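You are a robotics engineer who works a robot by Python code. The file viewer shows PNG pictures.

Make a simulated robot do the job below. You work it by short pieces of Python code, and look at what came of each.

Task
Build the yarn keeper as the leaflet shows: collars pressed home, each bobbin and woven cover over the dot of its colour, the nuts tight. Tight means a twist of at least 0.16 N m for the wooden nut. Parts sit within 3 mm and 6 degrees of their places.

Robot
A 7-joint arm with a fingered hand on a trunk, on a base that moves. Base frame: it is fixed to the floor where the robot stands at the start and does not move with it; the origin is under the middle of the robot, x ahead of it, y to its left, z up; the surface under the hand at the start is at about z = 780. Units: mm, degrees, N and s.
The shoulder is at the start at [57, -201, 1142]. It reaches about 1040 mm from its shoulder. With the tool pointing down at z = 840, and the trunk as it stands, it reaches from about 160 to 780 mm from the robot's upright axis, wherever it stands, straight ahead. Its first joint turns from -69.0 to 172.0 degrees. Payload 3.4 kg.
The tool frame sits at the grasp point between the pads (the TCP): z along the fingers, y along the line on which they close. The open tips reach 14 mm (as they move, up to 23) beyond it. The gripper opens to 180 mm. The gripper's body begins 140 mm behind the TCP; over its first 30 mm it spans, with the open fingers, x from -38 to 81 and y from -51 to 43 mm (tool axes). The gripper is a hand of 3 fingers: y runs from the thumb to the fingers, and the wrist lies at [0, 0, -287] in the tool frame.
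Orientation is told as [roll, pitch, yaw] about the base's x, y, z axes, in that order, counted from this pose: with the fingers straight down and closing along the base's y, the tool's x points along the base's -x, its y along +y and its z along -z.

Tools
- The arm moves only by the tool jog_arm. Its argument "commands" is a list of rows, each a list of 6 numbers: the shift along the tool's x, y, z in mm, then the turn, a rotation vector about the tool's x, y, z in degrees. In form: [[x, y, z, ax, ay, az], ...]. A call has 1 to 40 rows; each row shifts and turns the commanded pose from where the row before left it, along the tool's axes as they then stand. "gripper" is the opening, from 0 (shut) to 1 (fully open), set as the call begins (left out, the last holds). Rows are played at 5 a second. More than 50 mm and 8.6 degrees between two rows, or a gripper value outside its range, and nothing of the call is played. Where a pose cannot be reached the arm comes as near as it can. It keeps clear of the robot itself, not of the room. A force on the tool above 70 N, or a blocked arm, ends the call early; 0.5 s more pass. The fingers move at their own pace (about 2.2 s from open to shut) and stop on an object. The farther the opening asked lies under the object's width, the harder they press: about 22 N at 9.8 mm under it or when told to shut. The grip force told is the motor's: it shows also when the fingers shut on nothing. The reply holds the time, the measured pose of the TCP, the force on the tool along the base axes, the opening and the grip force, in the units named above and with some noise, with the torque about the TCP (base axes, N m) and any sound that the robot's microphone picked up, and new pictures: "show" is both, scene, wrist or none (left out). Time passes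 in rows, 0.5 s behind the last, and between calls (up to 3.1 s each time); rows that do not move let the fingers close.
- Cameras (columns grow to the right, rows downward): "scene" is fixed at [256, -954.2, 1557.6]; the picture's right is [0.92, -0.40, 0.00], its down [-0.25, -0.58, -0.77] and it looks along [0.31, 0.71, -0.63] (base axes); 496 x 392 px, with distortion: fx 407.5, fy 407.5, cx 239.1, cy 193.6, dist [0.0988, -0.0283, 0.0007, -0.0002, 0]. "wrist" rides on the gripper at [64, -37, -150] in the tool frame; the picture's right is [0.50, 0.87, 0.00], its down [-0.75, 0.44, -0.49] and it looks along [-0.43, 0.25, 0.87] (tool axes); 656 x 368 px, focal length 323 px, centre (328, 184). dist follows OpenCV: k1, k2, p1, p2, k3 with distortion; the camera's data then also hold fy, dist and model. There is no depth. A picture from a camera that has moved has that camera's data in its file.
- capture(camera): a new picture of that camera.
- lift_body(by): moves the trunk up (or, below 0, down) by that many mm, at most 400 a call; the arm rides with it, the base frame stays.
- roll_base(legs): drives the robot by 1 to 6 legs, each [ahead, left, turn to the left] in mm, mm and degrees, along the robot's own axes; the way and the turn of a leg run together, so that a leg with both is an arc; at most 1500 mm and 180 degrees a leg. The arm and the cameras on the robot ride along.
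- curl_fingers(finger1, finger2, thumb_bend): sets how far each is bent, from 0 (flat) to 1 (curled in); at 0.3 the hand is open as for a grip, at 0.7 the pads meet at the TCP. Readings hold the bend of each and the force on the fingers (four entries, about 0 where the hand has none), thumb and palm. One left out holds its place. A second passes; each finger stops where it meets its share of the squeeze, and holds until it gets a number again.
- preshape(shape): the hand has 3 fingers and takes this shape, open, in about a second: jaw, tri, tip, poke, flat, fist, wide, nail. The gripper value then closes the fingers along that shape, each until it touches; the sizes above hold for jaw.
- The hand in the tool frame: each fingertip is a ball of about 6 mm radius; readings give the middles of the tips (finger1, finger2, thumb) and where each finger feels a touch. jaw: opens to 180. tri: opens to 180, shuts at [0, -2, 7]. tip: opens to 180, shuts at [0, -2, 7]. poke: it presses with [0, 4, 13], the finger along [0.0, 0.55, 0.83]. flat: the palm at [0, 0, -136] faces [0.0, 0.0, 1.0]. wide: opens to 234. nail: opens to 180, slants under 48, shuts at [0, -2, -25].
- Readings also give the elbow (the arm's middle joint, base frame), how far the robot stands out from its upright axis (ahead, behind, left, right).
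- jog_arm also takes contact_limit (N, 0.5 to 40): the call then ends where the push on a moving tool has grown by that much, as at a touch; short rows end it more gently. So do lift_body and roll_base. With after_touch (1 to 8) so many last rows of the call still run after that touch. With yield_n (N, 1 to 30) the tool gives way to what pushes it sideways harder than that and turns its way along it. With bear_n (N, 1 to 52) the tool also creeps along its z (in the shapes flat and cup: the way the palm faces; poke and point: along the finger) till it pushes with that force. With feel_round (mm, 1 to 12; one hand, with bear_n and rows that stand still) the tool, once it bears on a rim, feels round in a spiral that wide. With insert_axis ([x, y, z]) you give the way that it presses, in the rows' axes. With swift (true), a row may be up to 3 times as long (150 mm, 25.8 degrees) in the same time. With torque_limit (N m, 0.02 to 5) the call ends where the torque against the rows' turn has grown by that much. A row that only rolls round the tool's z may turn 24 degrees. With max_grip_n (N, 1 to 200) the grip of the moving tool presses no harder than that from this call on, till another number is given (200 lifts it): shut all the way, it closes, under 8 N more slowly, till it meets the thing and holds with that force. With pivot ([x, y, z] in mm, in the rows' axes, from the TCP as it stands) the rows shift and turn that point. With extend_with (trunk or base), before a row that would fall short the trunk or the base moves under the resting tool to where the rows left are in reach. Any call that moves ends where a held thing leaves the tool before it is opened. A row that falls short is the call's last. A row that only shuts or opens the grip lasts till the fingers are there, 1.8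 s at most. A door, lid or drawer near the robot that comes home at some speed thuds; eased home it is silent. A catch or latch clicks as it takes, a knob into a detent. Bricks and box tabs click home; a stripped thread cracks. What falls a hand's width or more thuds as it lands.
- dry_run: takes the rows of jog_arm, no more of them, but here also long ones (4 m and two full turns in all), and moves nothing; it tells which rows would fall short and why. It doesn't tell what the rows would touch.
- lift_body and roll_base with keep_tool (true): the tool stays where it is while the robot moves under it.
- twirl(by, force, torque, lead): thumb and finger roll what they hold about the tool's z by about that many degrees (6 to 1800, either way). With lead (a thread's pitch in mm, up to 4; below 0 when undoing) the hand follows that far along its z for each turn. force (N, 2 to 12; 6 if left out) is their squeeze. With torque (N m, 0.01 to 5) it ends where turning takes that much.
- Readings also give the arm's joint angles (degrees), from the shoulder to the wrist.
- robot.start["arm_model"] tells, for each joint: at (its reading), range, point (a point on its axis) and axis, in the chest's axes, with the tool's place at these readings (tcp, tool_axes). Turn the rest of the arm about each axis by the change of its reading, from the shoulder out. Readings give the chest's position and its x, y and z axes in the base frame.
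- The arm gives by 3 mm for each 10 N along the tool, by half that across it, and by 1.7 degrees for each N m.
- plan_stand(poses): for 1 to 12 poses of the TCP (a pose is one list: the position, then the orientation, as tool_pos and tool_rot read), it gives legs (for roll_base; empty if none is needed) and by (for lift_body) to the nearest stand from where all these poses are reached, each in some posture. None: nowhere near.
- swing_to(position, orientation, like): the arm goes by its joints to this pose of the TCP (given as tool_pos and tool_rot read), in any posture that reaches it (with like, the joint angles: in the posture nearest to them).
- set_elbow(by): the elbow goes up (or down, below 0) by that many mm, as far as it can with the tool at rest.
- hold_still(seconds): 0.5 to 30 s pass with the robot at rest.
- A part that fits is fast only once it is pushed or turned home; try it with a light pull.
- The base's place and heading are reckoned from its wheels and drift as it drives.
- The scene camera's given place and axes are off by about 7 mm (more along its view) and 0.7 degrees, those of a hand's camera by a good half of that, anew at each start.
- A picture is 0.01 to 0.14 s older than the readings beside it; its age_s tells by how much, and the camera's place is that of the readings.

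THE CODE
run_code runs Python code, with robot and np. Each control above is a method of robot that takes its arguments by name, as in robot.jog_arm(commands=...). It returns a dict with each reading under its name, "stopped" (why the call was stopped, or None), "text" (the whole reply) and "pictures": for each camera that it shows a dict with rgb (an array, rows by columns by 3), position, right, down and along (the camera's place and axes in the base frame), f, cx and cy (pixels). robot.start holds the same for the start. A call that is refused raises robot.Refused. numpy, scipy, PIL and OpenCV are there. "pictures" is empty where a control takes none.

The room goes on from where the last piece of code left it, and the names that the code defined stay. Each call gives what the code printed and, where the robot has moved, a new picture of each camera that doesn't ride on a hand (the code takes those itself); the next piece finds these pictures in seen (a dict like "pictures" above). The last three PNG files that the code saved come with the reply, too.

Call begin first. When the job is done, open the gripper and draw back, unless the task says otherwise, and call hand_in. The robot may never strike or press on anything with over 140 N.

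Request:
begin()

```text
The code runs in /workdir/runs/start0.
clock: 0.0
tool_pos: [415.8, -320.9, 1052.2]
tool_rot: [0.1, 0.2, 0.0]
ft_force: [0.2, 0.8, 0.8]
wrist_torque: [0.01, -0.01, -0.04]
opening: 180.1
finger_force: 0.1
shape: jaw
bend: [0.3, 0.3, 0.3]
finger forces: [0.0, 0.1, 0.0, 0.0, 0.0, 0.0]
fingertips: [[83.2, 48.4, 6.9], [-82.8, 48.2, 7.3], [0.0, -96.1, 7.2]]
joint angles: [5.5, 136.4, 2.9, 113.1, -46.1, 73.9, 108.6]
elbow: [96.0, -465.6, 1421.2]
trunk travel left (down, up): [-250.0, 292.0]
robot x, y, heading: [0.7, -0.3, -0.1]
stands out: [508.0, 256.0, 239.0, 555.0]
chest position: [40.1, -5.4, 1143.7]
chest axes: [[0.992, 0.0006, -0.1259], [0.0, 1.0, 0.005], [0.1259, -0.0049, 0.992]]
at 0 s; pictures: scene
```

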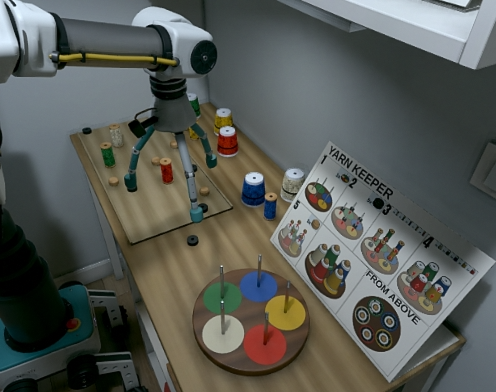

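```python
import numpy as np, cv2, json
from PIL import Image
print({k:(v if k not in('pictures',) else list(v.keys())) for k,v in robot.start.items()})
def save(rgb,name,scale=1,crop=None):
    im=rgb
    if crop is not None:
        im=im[crop[1]:crop[3],crop[0]:crop[2]]
    if scale!=1: im=cv2.resize(im,None,fx=scale,fy=scale,interpolation=cv2.INTER_CUBIC)
    Image.fromarray(im).save(name)
r=robot.capture(camera='scene'); 
p=r['pictures']['scene']; print({k:v for k,v in p.items() if k!='rgb'})
save(p['rgb'],'s.png',3)
r=robot.capture(camera='wrist'); 
p=r['pictures']['wrist']; print({k:v for k,v in p.items() if k!='rgb'})
save(p['rgb'],'w.png',2)
print(r['text'])
```

```text
{'stopped': None, 'text': 'clock: 0.0\ntool_pos: [415.8, -320.9, 1052.2]\ntool_rot: [0.1, 0.2, 0.0]\nft_force: [0.2, 0.8, 0.8]\nwrist_torque: [0.01, -0.01, -0.04]\nopening: 180.1\nfinger_force: 0.1\nshape: jaw\nbend: [0.3, 0.3, 0.3]\nfinger forces: [0.0, 0.1, 0.0, 0.0, 0.0, 0.0]\nfingertips: [[83.2, 48.4, 6.9], [-82.8, 48.2, 7.3], [0.0, -96.1, 7.2]]\njoint angles: [5.5, 136.4, 2.9, 113.1, -46.1, 73.9, 108.6]\nelbow: [96.0, -465.6, 1421.2]\ntrunk travel left (down, up): [-250.0, 292.0]\nrobot x, y, heading: [0.7, -0.3, -0.1]\nstands out: [508.0, 256.0, 239.0, 555.0]\nchest position: [40.1, -5.4, 1143.7]\nchest axes: [[0.992, 0.0006, -0.1259], [0.0, 1.0, 0.005], [0.1259, -0.0049, 0.992]]', 'clock': 0.0, 'tool_pos': [415.8, -320.9, 1052.2], 'tool_rot': [0.1, 0.2, 0.0], 'ft_force': [0.2, 0.8, 0.8], 'wrist_torque': [0.01, -0.01, -0.04], 'opening': 180.1, 'finger_force': 0.1, 'shape': 'jaw', 'bend': [0.3, 0.3, 0.3], 'finger forces': [0.0, 0.1, 0.0, 0.0, 0.0, 0.0], 'fingertips': [[83.2, 48.4, 6.9], [-82.8, 48.2, 7.3], [0.0, -96.1, 7.2]], 'joint angles': [5.5, 136.4, 2.9, 113.1, -46.1, 73.9, 108.6], 'elbow':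 [96.0, -465.6, 1421.2], 'trunk travel left (down, up)': [-250.0, 292.0], 'robot x, y, heading': [0.7, -0.3, -0.1], 'stands out': [508.0, 256.0, 239.0, 555.0], 'chest position': [40.1, -5.4, 1143.7], 'chest axes': [[0.992, 0.0006, -0.1259], [0.0, 1.0, 0.005], [0.1259, -0.0049, 0.992]], 'pictures': ['scene', 'wrist'], 'arm_model': {'at': [5.46, 136.39, 2.92, 113.15, -46.13, 73.86, 108.57], 'range': [[-66.0, 170.0], [-23.0, 147.0], [-147.0, 147.0], [2.0, 144.0], [-164.0, 164.0], [-115.0, 115.0], [-172.0, 172.0]], 'point': [[17.2, -120.4, 0.9], [17.1, -195.3, 1.3], [8.9, -274.5, 84.9], [21.6, -458.1, 284.2], [138.7, -443.4, 288.7], [344.5, -307.1, 246.1], [351.5, -307.6, 191.5]], 'axis': [[-0.0006, -1.0, 0.0049], [-0.9952, 0.0001, -0.0975], [-0.071, -0.6861, 0.724], [-0.1175, 0.7266, 0.677], [0.9387, 0.3037, -0.1631], [-0.315, 0.9479, -0.0483], [0.1266, -0.0085, -0.9919]], 'slides': [False, False, False, False, False, False, False], 'tcp': [380.9, -309.6, -38.8], 'tool_axes': [[-0.9919, -0.0002, -0.1266], [0.0009, 1.0, -0.0084], [0.1266, -0.0085, -0.9919]]}}
{'position': array([ 256. , -954.2, 1557.6]), 'right': array([ 0.9154, -0.4026,  0.    ]), 'down': array([-0.2545, -0.5785, -0.7749]), 'along': array([ 0.312 ,  0.7094, -0.632 ]), 'f': 407.5, 'cx': 239.1, 'cy': 193.6, 'fy': 407.5, 'dist': array([ 0.0988, -0.0283,  0.0007, -0.0002,  0.    ]), 'model': 'radial', 'age_s': 0.081}
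{'position': array([ 352.1, -358.2, 1202.6]), 'right': array([-0.5004,  0.8658,  0.0043]), 'down': array([0.7555, 0.4342, 0.4907]), 'along': array([ 0.423 ,  0.2488, -0.8713]), 'f': 322.9, 'cx': 328.0, 'cy': 184.0, 'age_s': 0.038}
taken
at 0 s; pictures: s.png, w.png
```

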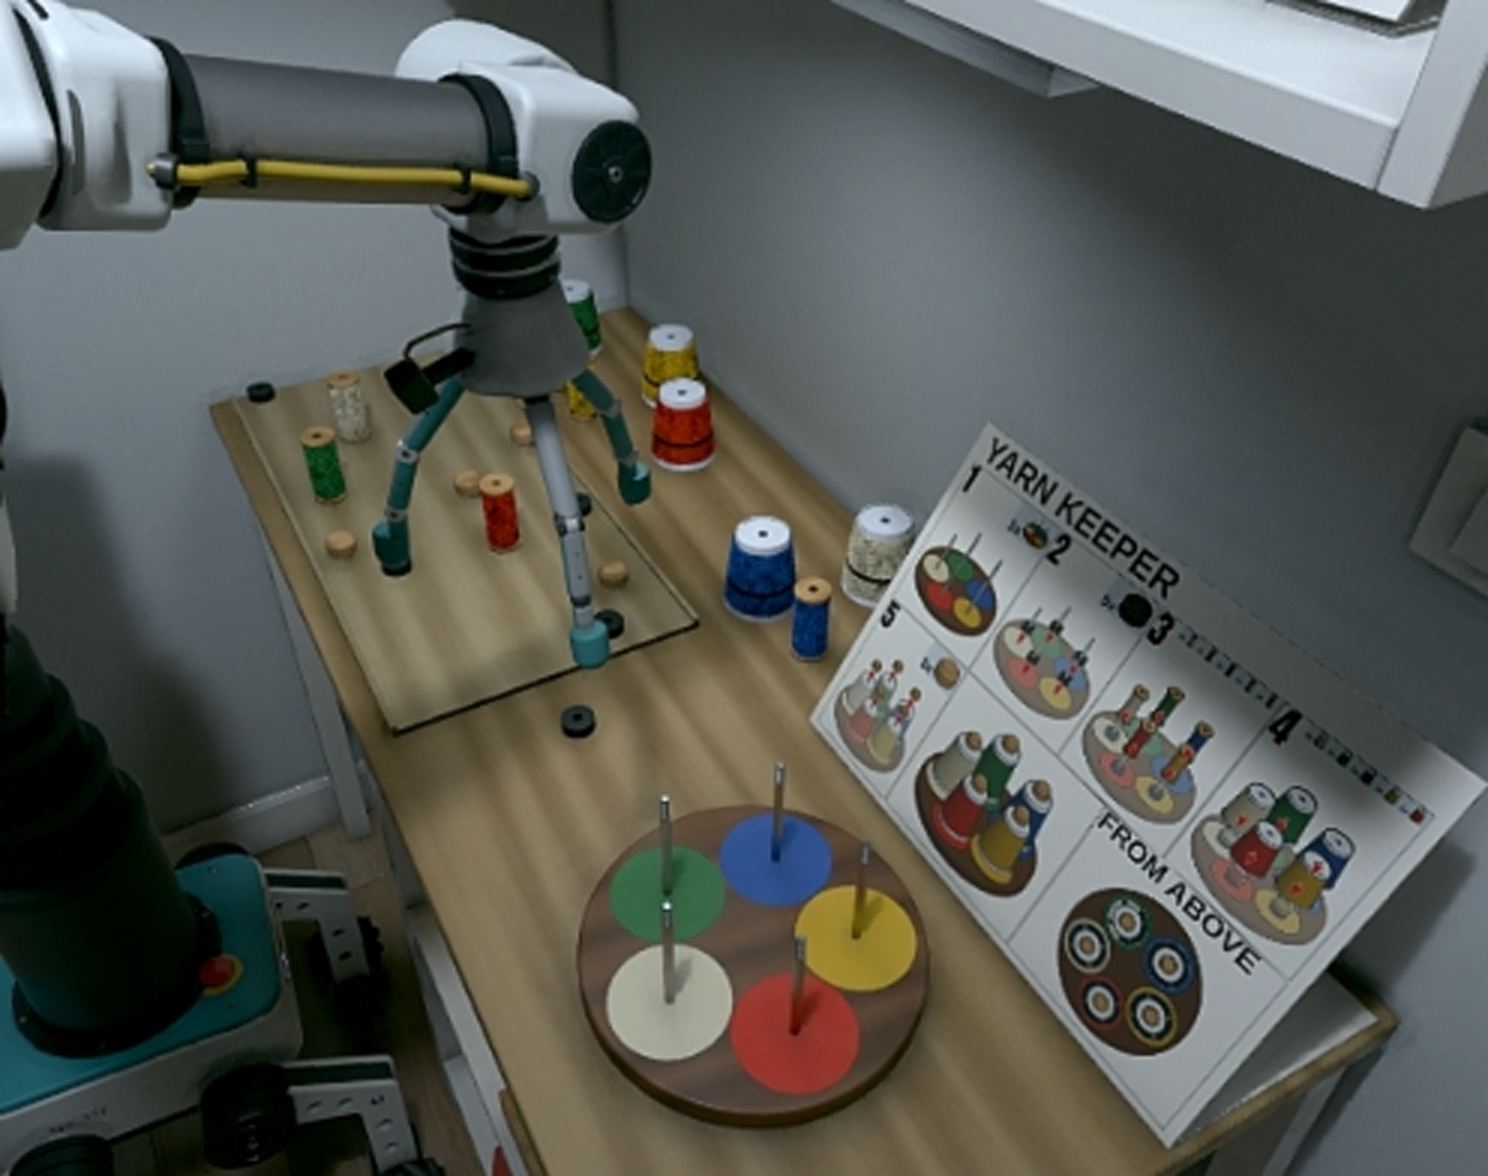

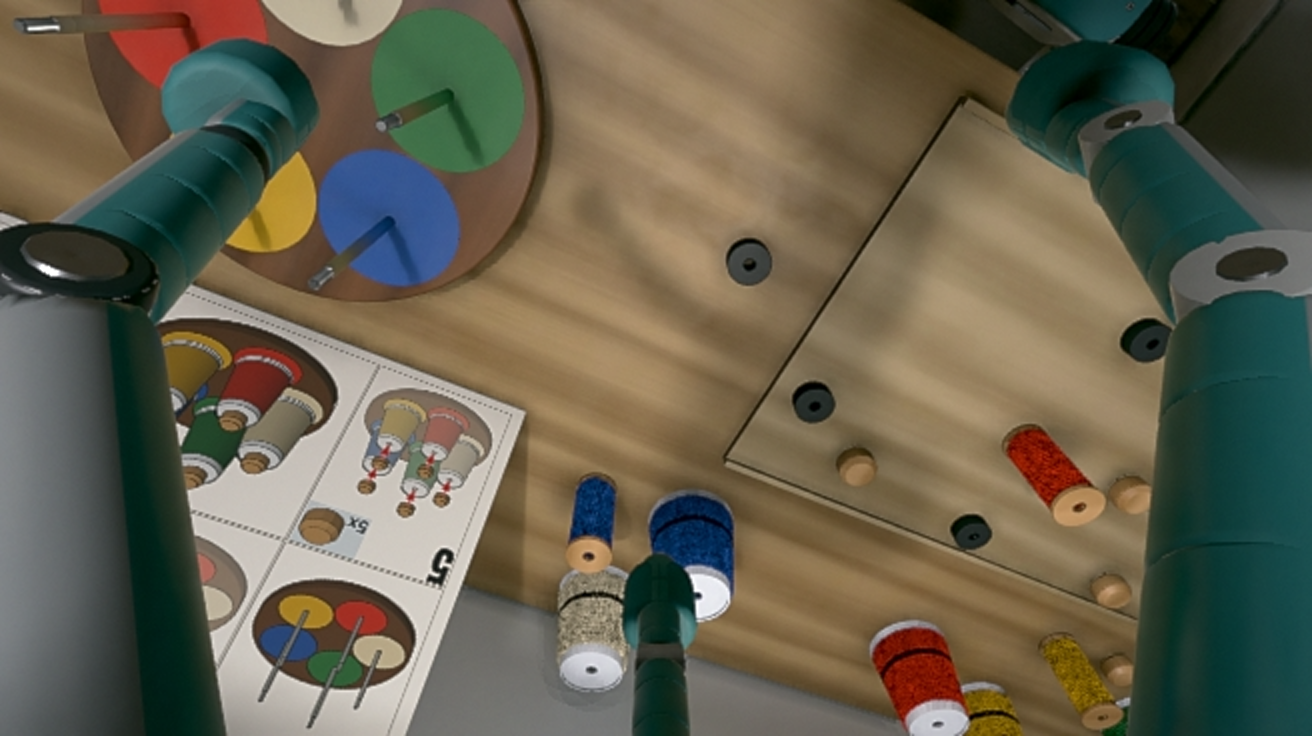

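```python
from scipy.spatial.transform import Rotation as Rot
R0=np.diag([-1.,1,-1])
def RM(rpy): return Rot.from_euler('xyz',rpy,degrees=True).as_matrix()@R0
def RPY(R): return Rot.from_matrix(R@R0).as_euler('xyz',degrees=True)
def ray(p,u,v):
    x=(u-p['cx'])/p['f']; y=(v-p['cy'])/p.get('fy',p['f'])
    if 'dist' in p:
        K=np.array([[p['f'],0,p['cx']],[0,p.get('fy',p['f']),p['cy']],[0,0,1]])
        x,y=cv2.undistortPoints(np.array([[[u,v]]],float),K,np.array(p['dist'],float))[0,0]
    d=np.array(p['along'])+x*np.array(p['right'])+y*np.array(p['down'])
    return d/np.linalg.norm(d)
def hit(p,u,v,z):
    d=ray(p,u,v); o=np.array(p['position']); return o+d*(z-o[2])/d[2]
def proj(p,P):
    P=np.atleast_2d(P)-np.array(p['position'])
    c=np.stack([P@p['right'],P@p['down'],P@p['along']],1)
    x=c[:,0]/c[:,2]; y=c[:,1]/c[:,2]
    if 'dist' in p:
        k1,k2,p1,p2,k3=p['dist']; r2=x*x+y*y; s=1+k1*r2+k2*r2**2+k3*r2**3
        x,y=x*s+2*p1*x*y+p2*(r2+2*x*x), y*s+p1*(r2+2*y*y)+2*p2*x*y
    return np.stack([p['cx']+p['f']*x,p['cy']+p.get('fy',p['f'])*y],1)
def tri(obs):
    A=np.zeros((3,3));b=np.zeros(3)
    for p,u,v in obs:
        d=ray(p,u,v);M=np.eye(3)-np.outer(d,d);A+=M;b+=M@np.array(p['position'])
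    X=np.linalg.solve(A,b)
    return X,[np.round(proj(p,X)[0]-[u,v],1) for p,u,v in obs]
np.set_printoptions(precision=1,suppress=True,linewidth=160)
S0=robot.capture(camera='scene')['pictures']['scene']; W0=robot.capture(camera='wrist')['pictures']['wrist']
def c3(a): return (a-1)/3
def c2(a): return (a-.5)/2
pairs={'collar1':((577,716),(749,263)),'collar2':((608,620),(814,405)),'nut':((612,568),(856,467)),'blue bob':((813,588),(589,556)),'red bob':((497,484),(1080,507)),
'gpin top':((665,799),(381,125)),'gpin base':((667,890),(450,97)),'bpin top':((780,767),(315,284)),'bpin base':((776,858),(390,222)),'rpin top':((801,940),(22,25)),'rpin base':((795,1030),(187,20)),
'white cover':((884,518),(591,670)),'red cover':((683,392),(937,724)),'leafcorner':((810,718),(526,411)),'tray':((697,623),(725,461)),'tray2':((394,732),(964,96))}
for k,(a,b) in pairs.items():
    print(k,*tri([(S0,c3(a[0]),c3(a[1])),(W0,c2(b[0]),c2(b[1]))]))
for k,a in {'tbl near':(210,404),'far':(627,308),'right far':(1395,1020),'collar5':(260,392),'front edge':(540,1170)}.items(): print(k,hit(S0,c3(a[0]),c3(a[1]),780))
```

```text
collar1 [ 443.5 -234.7  813.2] [array([ 0.7, -0.4]), array([ 0.8, -1.3])]
collar2 [ 504.4 -142.   825.9] [array([ 0.4, -0.3]), array([ 0.3, -0.9])]
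nut [524.6 -96.5 845.5] [array([-0.1,  0. ]), array([-0. ,  0.2])]
blue bob [ 664.9 -230.1  875.1] [array([-0.1,  0.2]), array([-0. ,  0.5])]
red bob [449.   -8.1 907.5] [array([ 0.6, -0.6]), array([ 0.6, -1.8])]
gpin top [ 445.8 -434.6  917.9] [array([ 0.4, -0.2]), array([ 0.4, -0.9])]
gpin base [ 445.5 -433.3  817.6] [array([ 0.5, -0.3]), array([ 0.5, -1. ])]
bpin top [ 530.3 -439.2  917.1] [array([ 0.3, -0.3]), array([ 0.3, -0.9])]
bpin base [ 530.4 -439.2  817.4] [array([ 0.3, -0.3]), array([ 0.2, -0.7])]
rpin top [ 481.  -568.5  915.4] [array([ 0.3, -0.2]), array([ 0.2, -0.7])]
rpin base [ 481.1 -567.4  815. ] [array([-0., -0.]), array([-0.,  0.])]
white cover [ 766.  -175.7  883. ] [array([-0.2,  0.7]), array([0.1, 1.4])]
red cover [675.7  92.2 893.5] [array([0. , 0.9]), array([1. , 1.9])]
leafcorner [ 624.9 -309.5  804.2] [array([-0.1,  0.1]), array([-0.1,  0.4])]
tray [ 584.  -162.1  811. ] [array([ 0.4, -0.5]), array([ 0.2, -1.1])]
tray2 [ 299.9 -178.7  800.2] [array([0.9, 0. ]), array([ 1.8, -1.3])]
tbl near [217.8 473.3 780. ]
far [765.1 515.8 780. ]
right far [ 872.3 -700.1  780. ]
collar5 [275.5 479.6 780. ]
front edge [ 304.3 -568.1  780. ]
at 0 s; pictures: none, as the robot has not moved
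```

```python
ST={}
def upd(r):
    ST.update({k:v for k,v in r.items() if k not in('pictures','text')}); return r
upd(robot.start)
def pos(): return np.array(ST['tool_pos'],float)
def rot(): return RM(ST['tool_rot'])
def brief(r,tag=''):
    print(tag,'t',r.get('clock'),'pos',r['tool_pos'],'rot',r['tool_rot'],'F',r['ft_force'],'T',r['wrist_torque'],'open',r['opening'],'gf',r['finger_force'],'| stop:',r['stopped'])
def rows_to(P,R,P0=None,R0_=None,step=40,astep=7.5):
    P0=pos() if P0 is None else P0; Ra=rot() if R0_ is None else R0_
    rv=Rot.from_matrix(Ra.T@R).as_rotvec(degrees=True)
    n=int(max(1,np.ceil(np.linalg.norm(P-P0)/step),np.ceil(np.linalg.norm(rv)/astep)))
    rows=[];Rc=Ra.copy()
    for i in range(n):
        rows.append([float(x) for x in list(Rc.T@((P-P0)/n))+list(rv/n)])
        Rc=Rc@Rot.from_rotvec(rv/n,degrees=True).as_matrix()
    return rows
def jog(rows,quiet=False,tag='',**k):
    r=upd(robot.jog_arm(commands=rows,**k))
    if not quiet or r['stopped']: brief(r,tag)
    return r
def goto(P,R=None,step=40,astep=7.5,quiet=False,check=True,**k):
    P=np.array(P,float); R=rot() if R is None else (RM(R) if np.ndim(R)==1 else R)
    rows=rows_to(P,R,step=step,astep=astep)
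    while rows:
        r=jog(rows[:40],quiet=quiet,**k); rows=rows[40:]
        if r['stopped']: break
    if check and np.linalg.norm(pos()-P)>6 and not r['stopped']: print('SHORT',pos()-P, r['text'][-400:])
    return r
def dry(P,R):
    P=np.array(P,float); R=(RM(R) if np.ndim(R)==1 else R)
    r=robot.dry_run(commands=rows_to(P,R,step=100,astep=20)); return r['text']
PICS={}
def wcap(name=None,scale=2,crop=None):
    r=robot.capture(camera='wrist'); p=r['pictures']['wrist']; p=dict(p); p['tp']=pos(); p['tR']=rot()
    if name: PICS[name]=p; save(p['rgb'],name+'.png',scale,crop)
    return p
def scap(name=None,scale=3,crop=None):
    r=robot.capture(camera='scene'); p=r['pictures']['scene']
    if name: PICS[name]=p; save(p['rgb'],name+'.png',scale,crop)
    return p
Z=[0,0,0,0,0,0]
r=upd(robot.preshape(shape='tip')); print(r['text'])
r=jog([Z],gripper=0.2); print(r['text'])
wcap('w1')
print(dry([450,-450,1050],[0,0,0]))
```

```text
clock: 0.9
tool_pos: [415.4, -320.4, 1051.9]
tool_rot: [0.1, 0.3, 0.0]
ft_force: [0.0, -0.9, -0.3]
wrist_torque: [-0.02, 0.0, 0.02]
opening: 180.1
finger_force: 0.0
shape: tip
bend: [0.3, 0.3, 0.3]
finger forces: [0.0, 0.0, 0.0, 0.0, 0.1, 0.1]
fingertips: [[83.2, 48.4, 6.9], [-82.8, 48.2, 7.3], [0.0, -96.1, 7.2]]
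joint angles: [5.4, 136.4, 2.9, 113.2, -46.1, 73.8, 108.6]
elbow: [96.0, -465.6, 1421.2]
trunk travel left (down, up): [-250.0, 292.0]
robot x, y, heading: [0.7, -0.3, -0.1]
stands out: [507.0, 256.0, 239.0, 555.0]
chest position: [40.1, -5.4, 1143.7]
chest axes: [[0.992, 0.0006, -0.1259], [0.0, 1.0, 0.005], [0.1259, -0.0049, 0.992]]
 t 4.2 pos [415.2, -319.4, 1054.1] rot [0.1, 0.3, 0.0] F [0.2, 0.2, 0.7] T [-0.02, 0.01, 0.01] open 35.2 gf 0.1 | stop: None
clock: 4.2
tool_pos: [415.2, -319.4, 1054.1]
tool_rot: [0.1, 0.3, 0.0]
ft_force: [0.2, 0.2, 0.7]
mean force: [-0.02, 0.0, -0.04]
wrist_torque: [-0.02, 0.01, 0.01]
opening: 35.2
finger_force: 0.1
shape: tip
bend: [0.62, 0.62, 0.62]
finger forces: [0.0, 0.0, 0.0, 0.0, 0.1, 0.0]
fingertips: [[21.1, 11.9, 6.9], [-21.1, 11.8, 6.6], [0.2, -23.4, 7.1]]
joint angles: [5.6, 136.5, 3.0, 113.2, -45.9, 74.0, 108.6]
elbow: [93.7, -466.8, 1421.4]
joints allow a turn about the tool's z of: [70.0, -300.0]
trunk travel left (down, up): [-250.0, 292.0]
robot x, y, heading: [0.7, -0.3, -0.1]
stands out: [485.0, 256.0, 239.0, 554.0]
chest position: [40.0, -5.3, 1143.7]
chest axes: [[0.9921, 0.0006, -0.1258], [0.0, 1.0, 0.0049], [0.1258, -0.0049, 0.992]]
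every row is in reach
fingertips at the last pose, as now bent (base frame): [[428.0, -438.0, 1043.0], [470.0, -438.0, 1043.0], [449.0, -474.0, 1043.0]]
at 4 s; pictures: scene, w1.png
```

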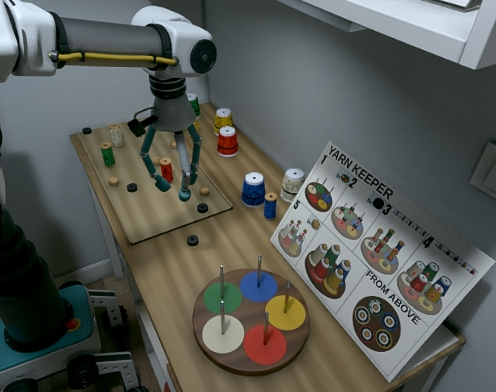

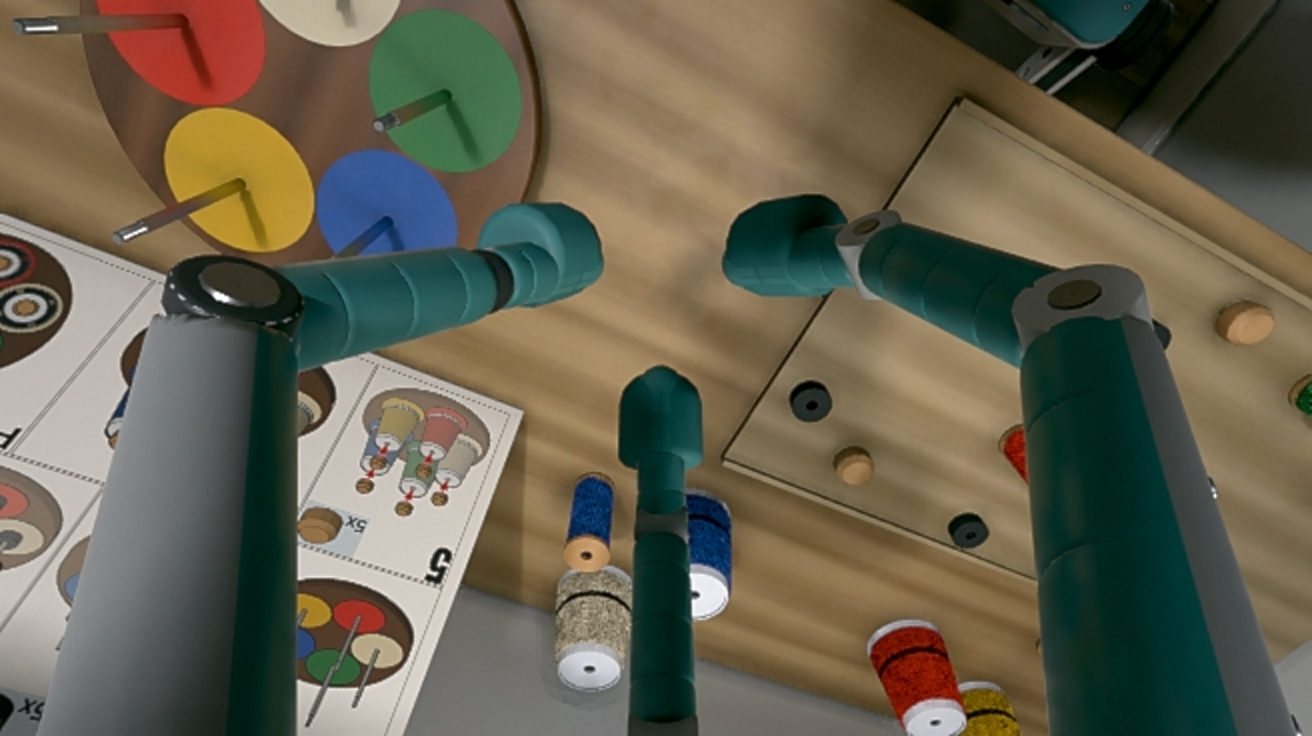

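```python
jog([Z],gripper=1.0,quiet=True)
print(dry([520,-480,1010],[0,0,-30]))
goto([520,-480,1010],[0,0,-30])
print(ST['joint angles'],ST['elbow'])
p=wcap('w2'); save(p['rgb'][::-1,::-1].copy(),'w2.png',2.5)
```

```text
every row is in reach
fingertips at the last pose, as now bent (base frame): [[470.0, -396.0, 1002.0], [616.0, -480.0, 1003.0], [471.0, -563.0, 1003.0]]
 t 7.6 pos [519.3, -479.8, 1008.9] rot [0.4, 0.1, -30.1] F [0.4, -0.5, 1.2] T [-0.01, -0.05, 0.0] open 180.3 gf 0.0 | stop: None
[-10.5, 132.2, -2.2, 85.5, -46.1, 73.7, 115.0] [167.7, -486.4, 1378.9]
at 8 s; pictures: scene, w2.png
```

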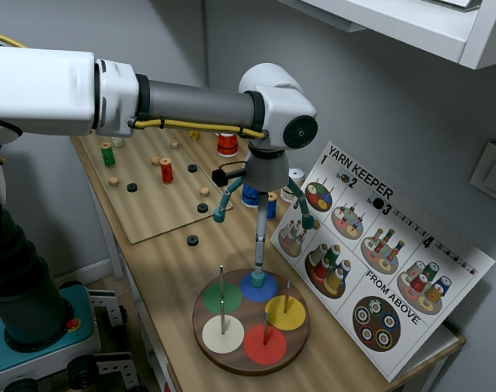

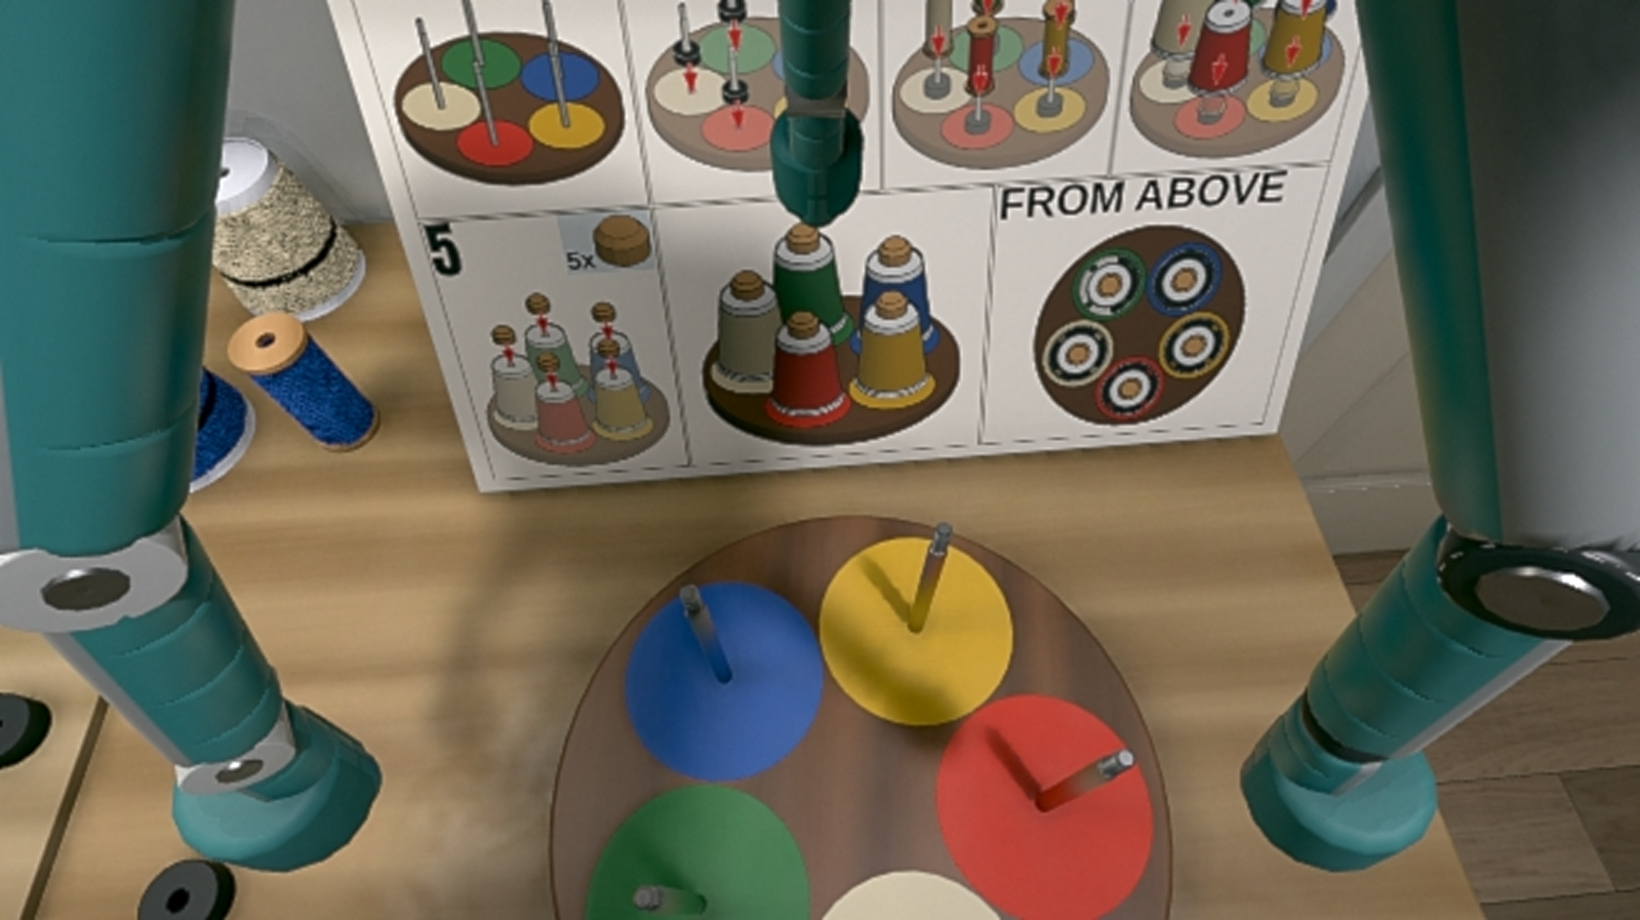

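```python
Rt=Rot.from_euler('y',-22,degrees=True).as_matrix()@RM([0,0,-30])
print(dry([600,-460,1020],Rt))
goto([600,-460,1020],Rt)
print(ST['joint angles'],ST['elbow'])
p=wcap('w3'); save(p['rgb'][::-1,::-1].copy(),'w3.png',2.5)
```

```text
every row is in reach
fingertips at the last pose, as now bent (base frame): [[557.0, -376.0, 995.0], [692.0, -459.0, 1051.0], [558.0, -543.0, 997.0]]
 t 8.8 pos [599.1, -461.1, 1021.0] rot [11.0, -19.2, -31.8] F [0.2, 0.5, 0.9] T [-0.03, -0.01, 0.03] open 180.3 gf 0.1 | stop: None
[-6.2, 128.2, 0.0, 92.5, -54.1, 53.2, 122.6] [142.8, -505.0, 1367.6]
at 9 s; pictures: scene, w3.png
```

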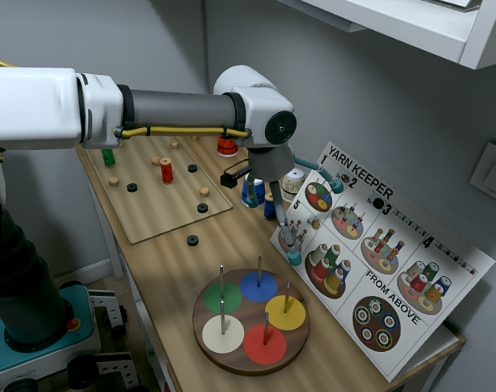

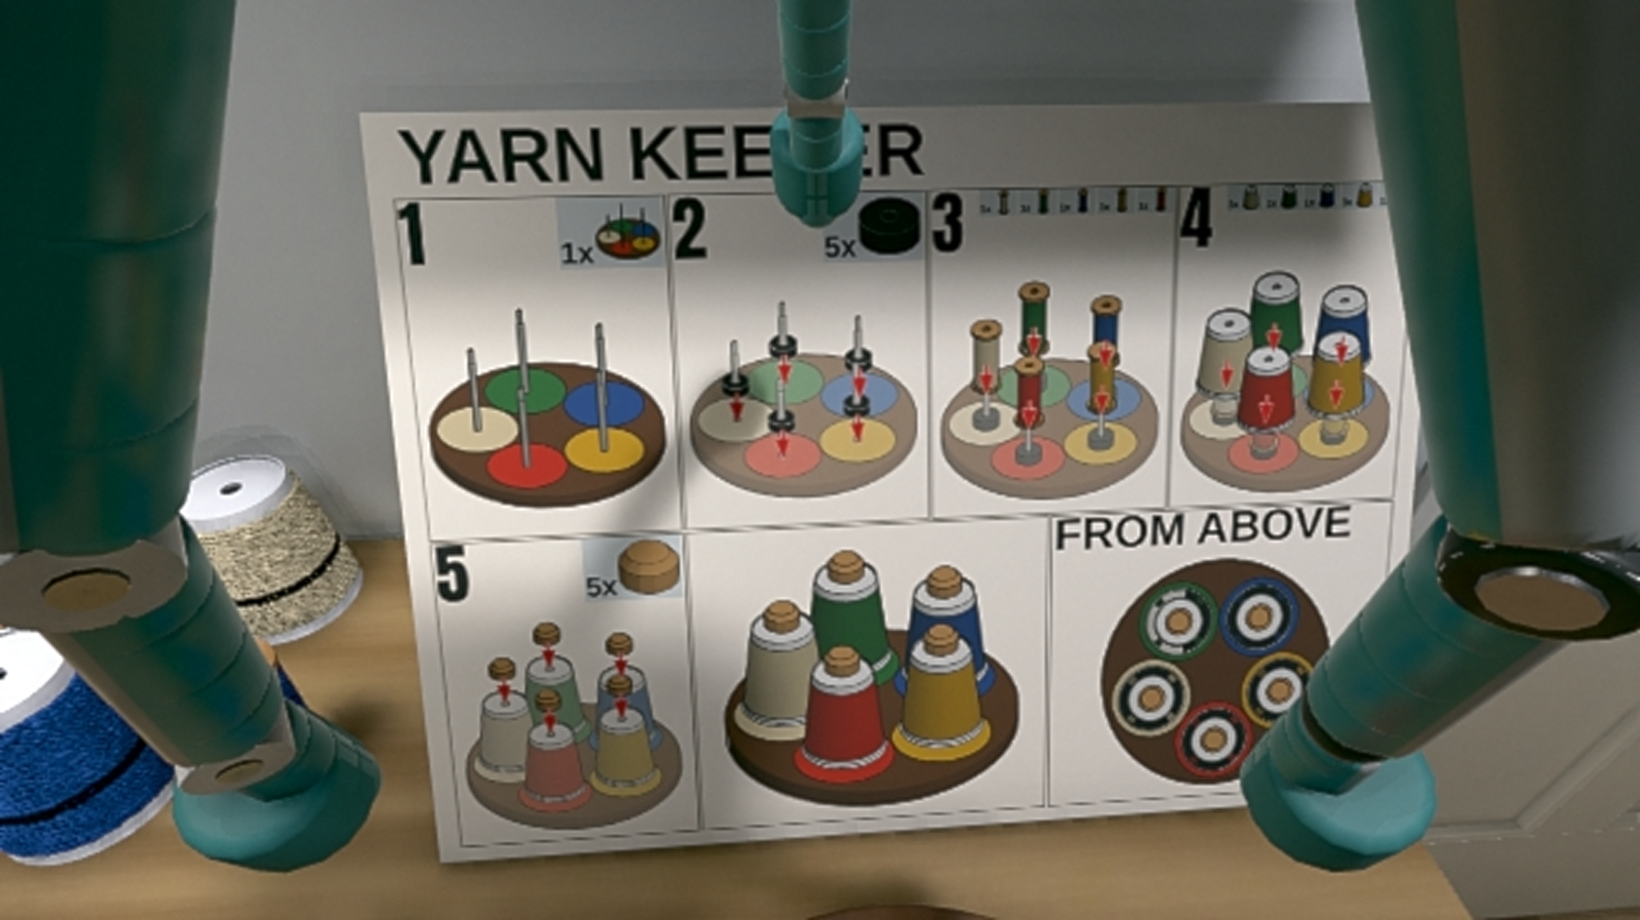

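```python
goto([490,-490,1010],[0,0,-30],quiet=True)
CAL=[]
for yaw,P in [(-30,[440,-495,1000]),(30,[465,-525,980]),(90,[500,-520,1010]),(150,[520,-495,980]),(210,[500,-460,1010])]:
    print(dry(P,[0,0,yaw]).split('\n')[0])
    goto(P,[0,0,yaw])
    r=upd(robot.hold_still(seconds=0.6)); 
    p=wcap(); CAL.append(p); print(p['position'],pos(),ST['tool_rot'],ST['joint angles'])
ims=[p['rgb'] for p in CAL]+[np.zeros_like(CAL[0]['rgb'])]
save(np.vstack([np.hstack(ims[i:i+2]) for i in (0,2,4)]),'m.png',1.2)
```

```text
every row is in reach
 t 11.0 pos [439.0, -494.8, 1001.0] rot [-0.4, -0.2, -30.3] F [0.8, 0.5, 0.4] T [-0.02, 0.01, -0.02] open 180.3 gf 0.0 | stop: None
[ 365.1 -493.3 1149.4] [ 439.1 -495.1 1000.9] [-0.4, -0.1, -30.3] [6.8, 128.1, -14.5, 97.6, -53.3, 73.7, 117.6]
every row is in reach
 t 13.9 pos [464.4, -524.9, 978.2] rot [0.2, 0.2, 30.0] F [-0.4, 0.0, 0.5] T [-0.01, 0.0, 0.01] open 180.3 gf 0.0 | stop: None
[ 429.2 -589.6 1127.4] [ 464.4 -524.9  978.2] [0.1, 0.2, 30.0] [0.6, 118.0, -3.9, 89.6, -62.1, 80.4, 57.9]
every row is in reach
 t 16.7 pos [500.7, -520.8, 1011.1] rot [-0.1, 0.3, 90.3] F [-0.1, -1.0, 0.2] T [0.02, -0.03, -0.04] open 180.3 gf 0.1 | stop: None
[ 537.1 -585.1 1159.8] [ 500.7 -520.3 1010.5] [-0.3, 0.1, 90.1] [-9.1, 118.5, 9.6, 82.5, -62.4, 85.5, -2.2]
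every row is in reach
 t 19.3 pos [520.0, -494.2, 979.1] rot [-0.2, -0.3, 150.2] F [0.4, 0.8, 0.1] T [-0.01, 0.01, -0.01] open 180.3 gf 0.0 | stop: None
[ 595.2 -496.8 1127.8] [ 520.1 -494.2  979. ] [-0.2, -0.3, 150.1] [-18.7, 116.7, 19.2, 83.0, -65.1, 84.4, -57.9]
every row is in reach
 t 21.9 pos [500.5, -461.1, 1011.4] rot [0.1, -0.2, -150.0] F [-0.2, 0.3, 0.8] T [0.02, 0.02, -0.01] open 180.3 gf 0.0 | stop: None
[ 537.6 -396.6 1159.7] [ 500.7 -461.1 1011.1] [0.0, -0.3, -150.1] [-15.9, 115.1, 24.5, 88.7, -67.5, 90.1, -111.0]
at 22 s; pictures: scene, m.png
```

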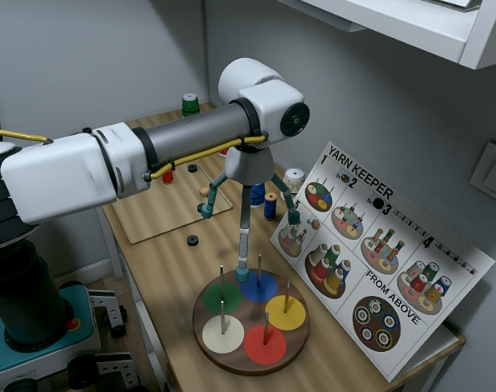

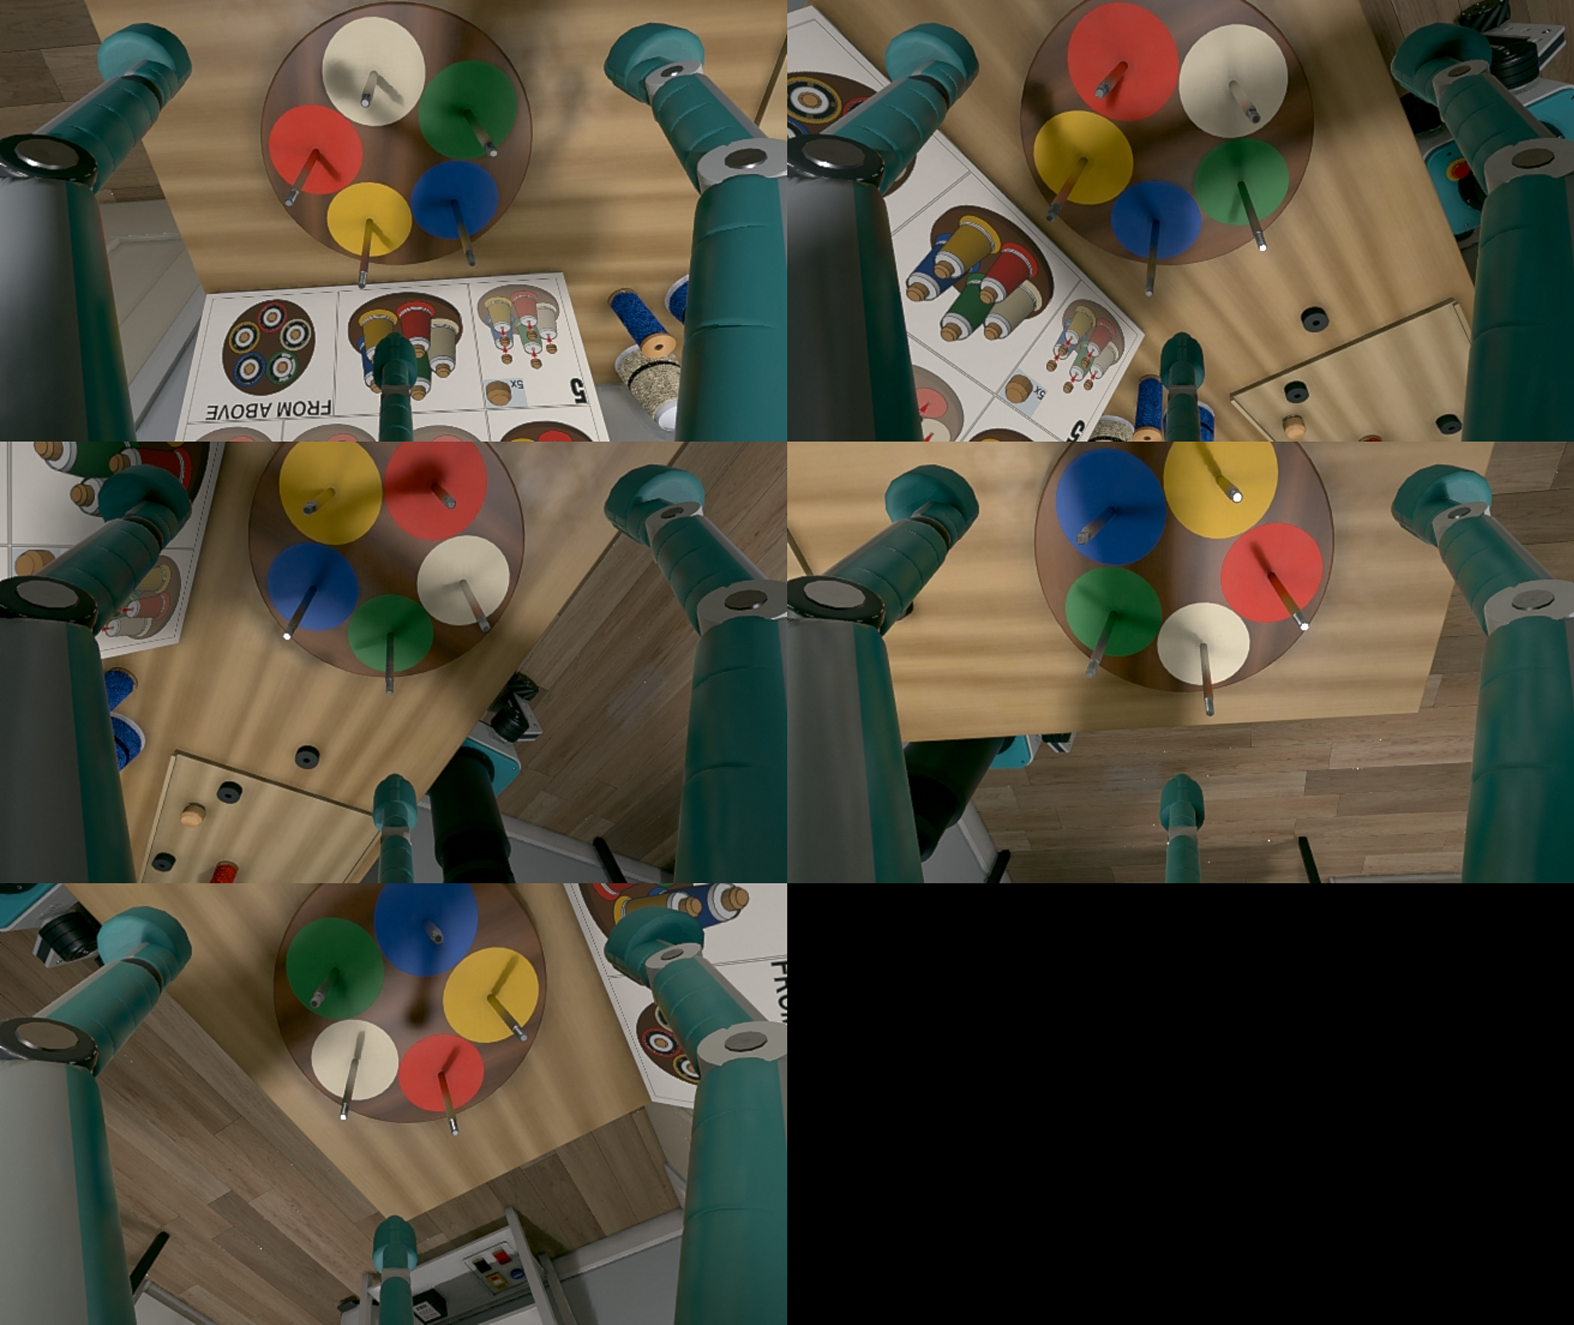

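```python
def tilt(ax,ay,yaw): return Rot.from_rotvec([ax,ay,0],degrees=True).as_matrix()@RM([0,0,yaw])
for R,P in [(tilt(0,0,180),[500,-480,955]),(tilt(0,0,120),[495,-500,955]),(tilt(0,0,60),[480,-505,955]),(tilt(0,0,0),[465,-500,955]),(tilt(0,15,-30),[460,-495,1000]),(tilt(12,0,0),[440,-490,1000]),(tilt(-12,0,0),[440,-520,1000]),(tilt(0,0,0),[430,-500,1060])]:
    goto(P,R,quiet=True)
    r=upd(robot.hold_still(seconds=0.8)); 
    p=wcap(); CAL.append(p)
for p in CAL:
    C=np.stack([p['right'],p['down'],p['along']],1)
    print(p['tR'].T@(p['position']-p['tp']), np.round(Rot.from_matrix(p['tR'].T@C).as_rotvec(degrees=True),2).tolist())
ims=[p['rgb'] for p in CAL[5:]]
save(np.vstack([np.hstack(ims[i:i+2]) for i in (0,2,4,6)]),'m.png',1)
```

```text
[  64.5  -36.8 -148.4] [-26.77, -15.44, 58.54]
[  63.4  -38.2 -149. ] [-26.74, -15.32, 58.78]
[  65.1  -37.1 -149. ] [-26.7, -15.18, 58.52]
[  65.6  -35.7 -149. ] [-26.73, -15.4, 58.68]
[  63.4  -37.5 -148.9] [-26.77, -15.35, 58.55]
[  62.9  -37.4 -147.5] [-26.7, -15.38, 58.73]
[  65.3  -37.9 -149.9] [-26.75, -15.39, 58.63]
[  65.2  -36.4 -148.1] [-26.78, -15.49, 58.58]
[  63.7  -37.  -147.9] [-26.64, -15.4, 58.6]
[  64.2  -36.9 -149.1] [-26.76, -15.46, 58.39]
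[  62.7  -37.8 -149.6] [-26.58, -15.31, 58.8]
[  64.   -37.  -149.1] [-26.69, -15.45, 58.73]
[  62.2  -37.3 -149.4] [-26.83, -15.58, 58.57]
at 42 s; pictures: scene, m.png
```

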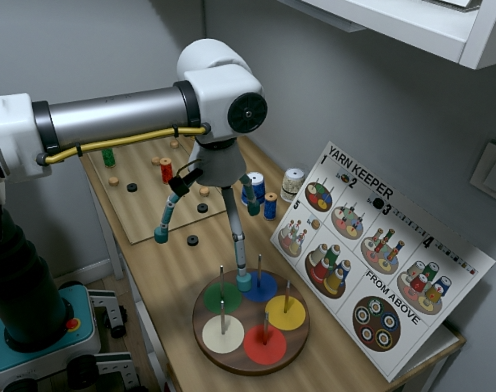

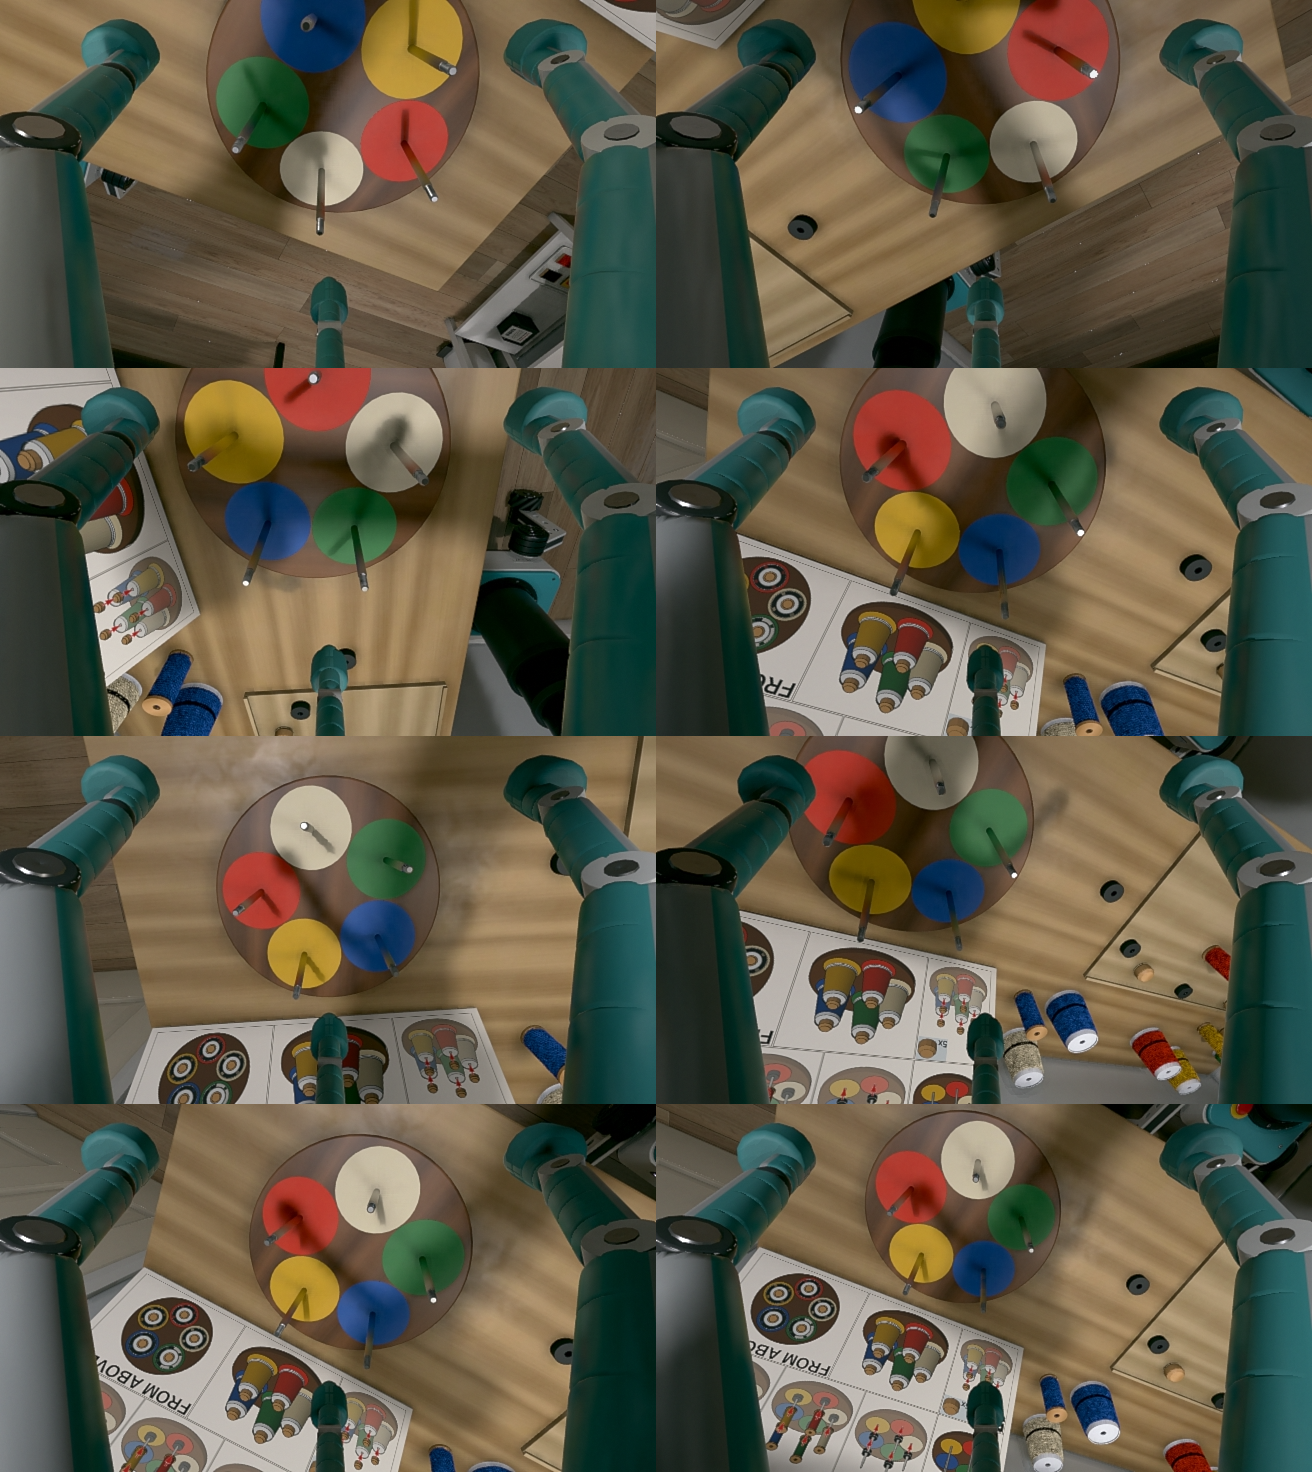

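```python
np.set_printoptions(precision=2)
for i in range(5):
    r=upd(robot.hold_still(seconds=0.5)); p=wcap(); print(r['clock'],pos(),ST['tool_rot'],p['position'],p['along'].tolist(),ST['robot x, y, heading'] if 'robot x, y, heading' in ST else '')
for i in range(5):
    r=jog([Z],quiet=True,show='wrist'); p=r['pictures']['wrist']; print(r['clock'],pos(),ST['tool_rot'],p['position'],rot().T@(p['position']-pos()),ST['joint angles'])
print(r.keys()); print(robot.capture(camera='wrist').keys())
```

```text
42.4 [ 427.3 -501.7 1060.1] [-0.3, 0.2, -0.2] [ 365.5 -538.  1209.9] [0.4268, 0.2404, -0.8718] [0.7, -0.3, -0.1]
42.9 [ 427.3 -501.7 1060.1] [-0.3, 0.2, -0.2] [ 365.5 -538.  1209.9] [0.4269, 0.2405, -0.8717] [0.7, -0.3, -0.1]
43.4 [ 427.3 -501.7 1060.1] [-0.3, 0.2, -0.2] [ 365.5 -538.  1209.8] [0.4269, 0.2406, -0.8717] [0.7, -0.3, -0.1]
43.9 [ 427.3 -501.7 1060.1] [-0.3, 0.2, -0.2] [ 365.5 -538.  1209.8] [0.4269, 0.2406, -0.8717] [0.7, -0.3, -0.1]
44.4 [ 427.3 -501.7 1060.1] [-0.3, 0.2, -0.2] [ 365.5 -538.  1209.8] [0.4269, 0.2405, -0.8717] [0.7, -0.3, -0.1]
44.7 [ 427.3 -501.7 1060.1] [-0.3, 0.2, -0.2] [ 365.5 -538.  1209.9] [  62.2   -37.3  -149.39] [12.3, 121.4, -5.4, 93.4, -59.4, 88.8, 90.4]
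45.0 [ 427.3 -501.7 1060.1] [-0.3, 0.2, -0.2] [ 365.5 -538.  1209.8] [  62.2   -37.3  -149.29] [12.3, 121.4, -5.4, 93.4, -59.4, 88.8, 90.4]
45.3 [ 427.3 -501.7 1060.1] [-0.3, 0.2, -0.2] [ 365.5 -538.  1209.9] [  62.2   -37.3  -149.39] [12.3, 121.4, -5.4, 93.4, -59.4, 88.8, 90.3]
45.6 [ 427.3 -501.7 1060.1] [-0.3, 0.2, -0.2] [ 365.5 -538.  1209.8] [  62.2   -37.3  -149.29] [12.3, 121.4, -5.4, 93.4, -59.4, 88.8, 90.3]
45.9 [ 427.3 -501.7 1060.1] [-0.3, 0.2, -0.2] [ 365.5 -538.  1209.8] [  62.2   -37.3  -149.29] [12.3, 121.4, -5.4, 93.4, -59.4, 88.8, 90.3]
dict_keys(['stopped', 'text', 'clock', 'tool_pos', 'tool_rot', 'ft_force', 'mean force', 'wrist_torque', 'opening', 'finger_force', 'shape', 'bend', 'finger forces', 'fingertips', 'joint angles', 'elbow', "joints allow a turn about the tool's z of", 'trunk travel left (down, up)', 'robot x, y, heading', 'stands out', 'chest position', 'chest axes', 'pictures'])
dict_keys(['stopped', 'text', 'taken', 'pictures'])
at 46 s; pictures: scene
```

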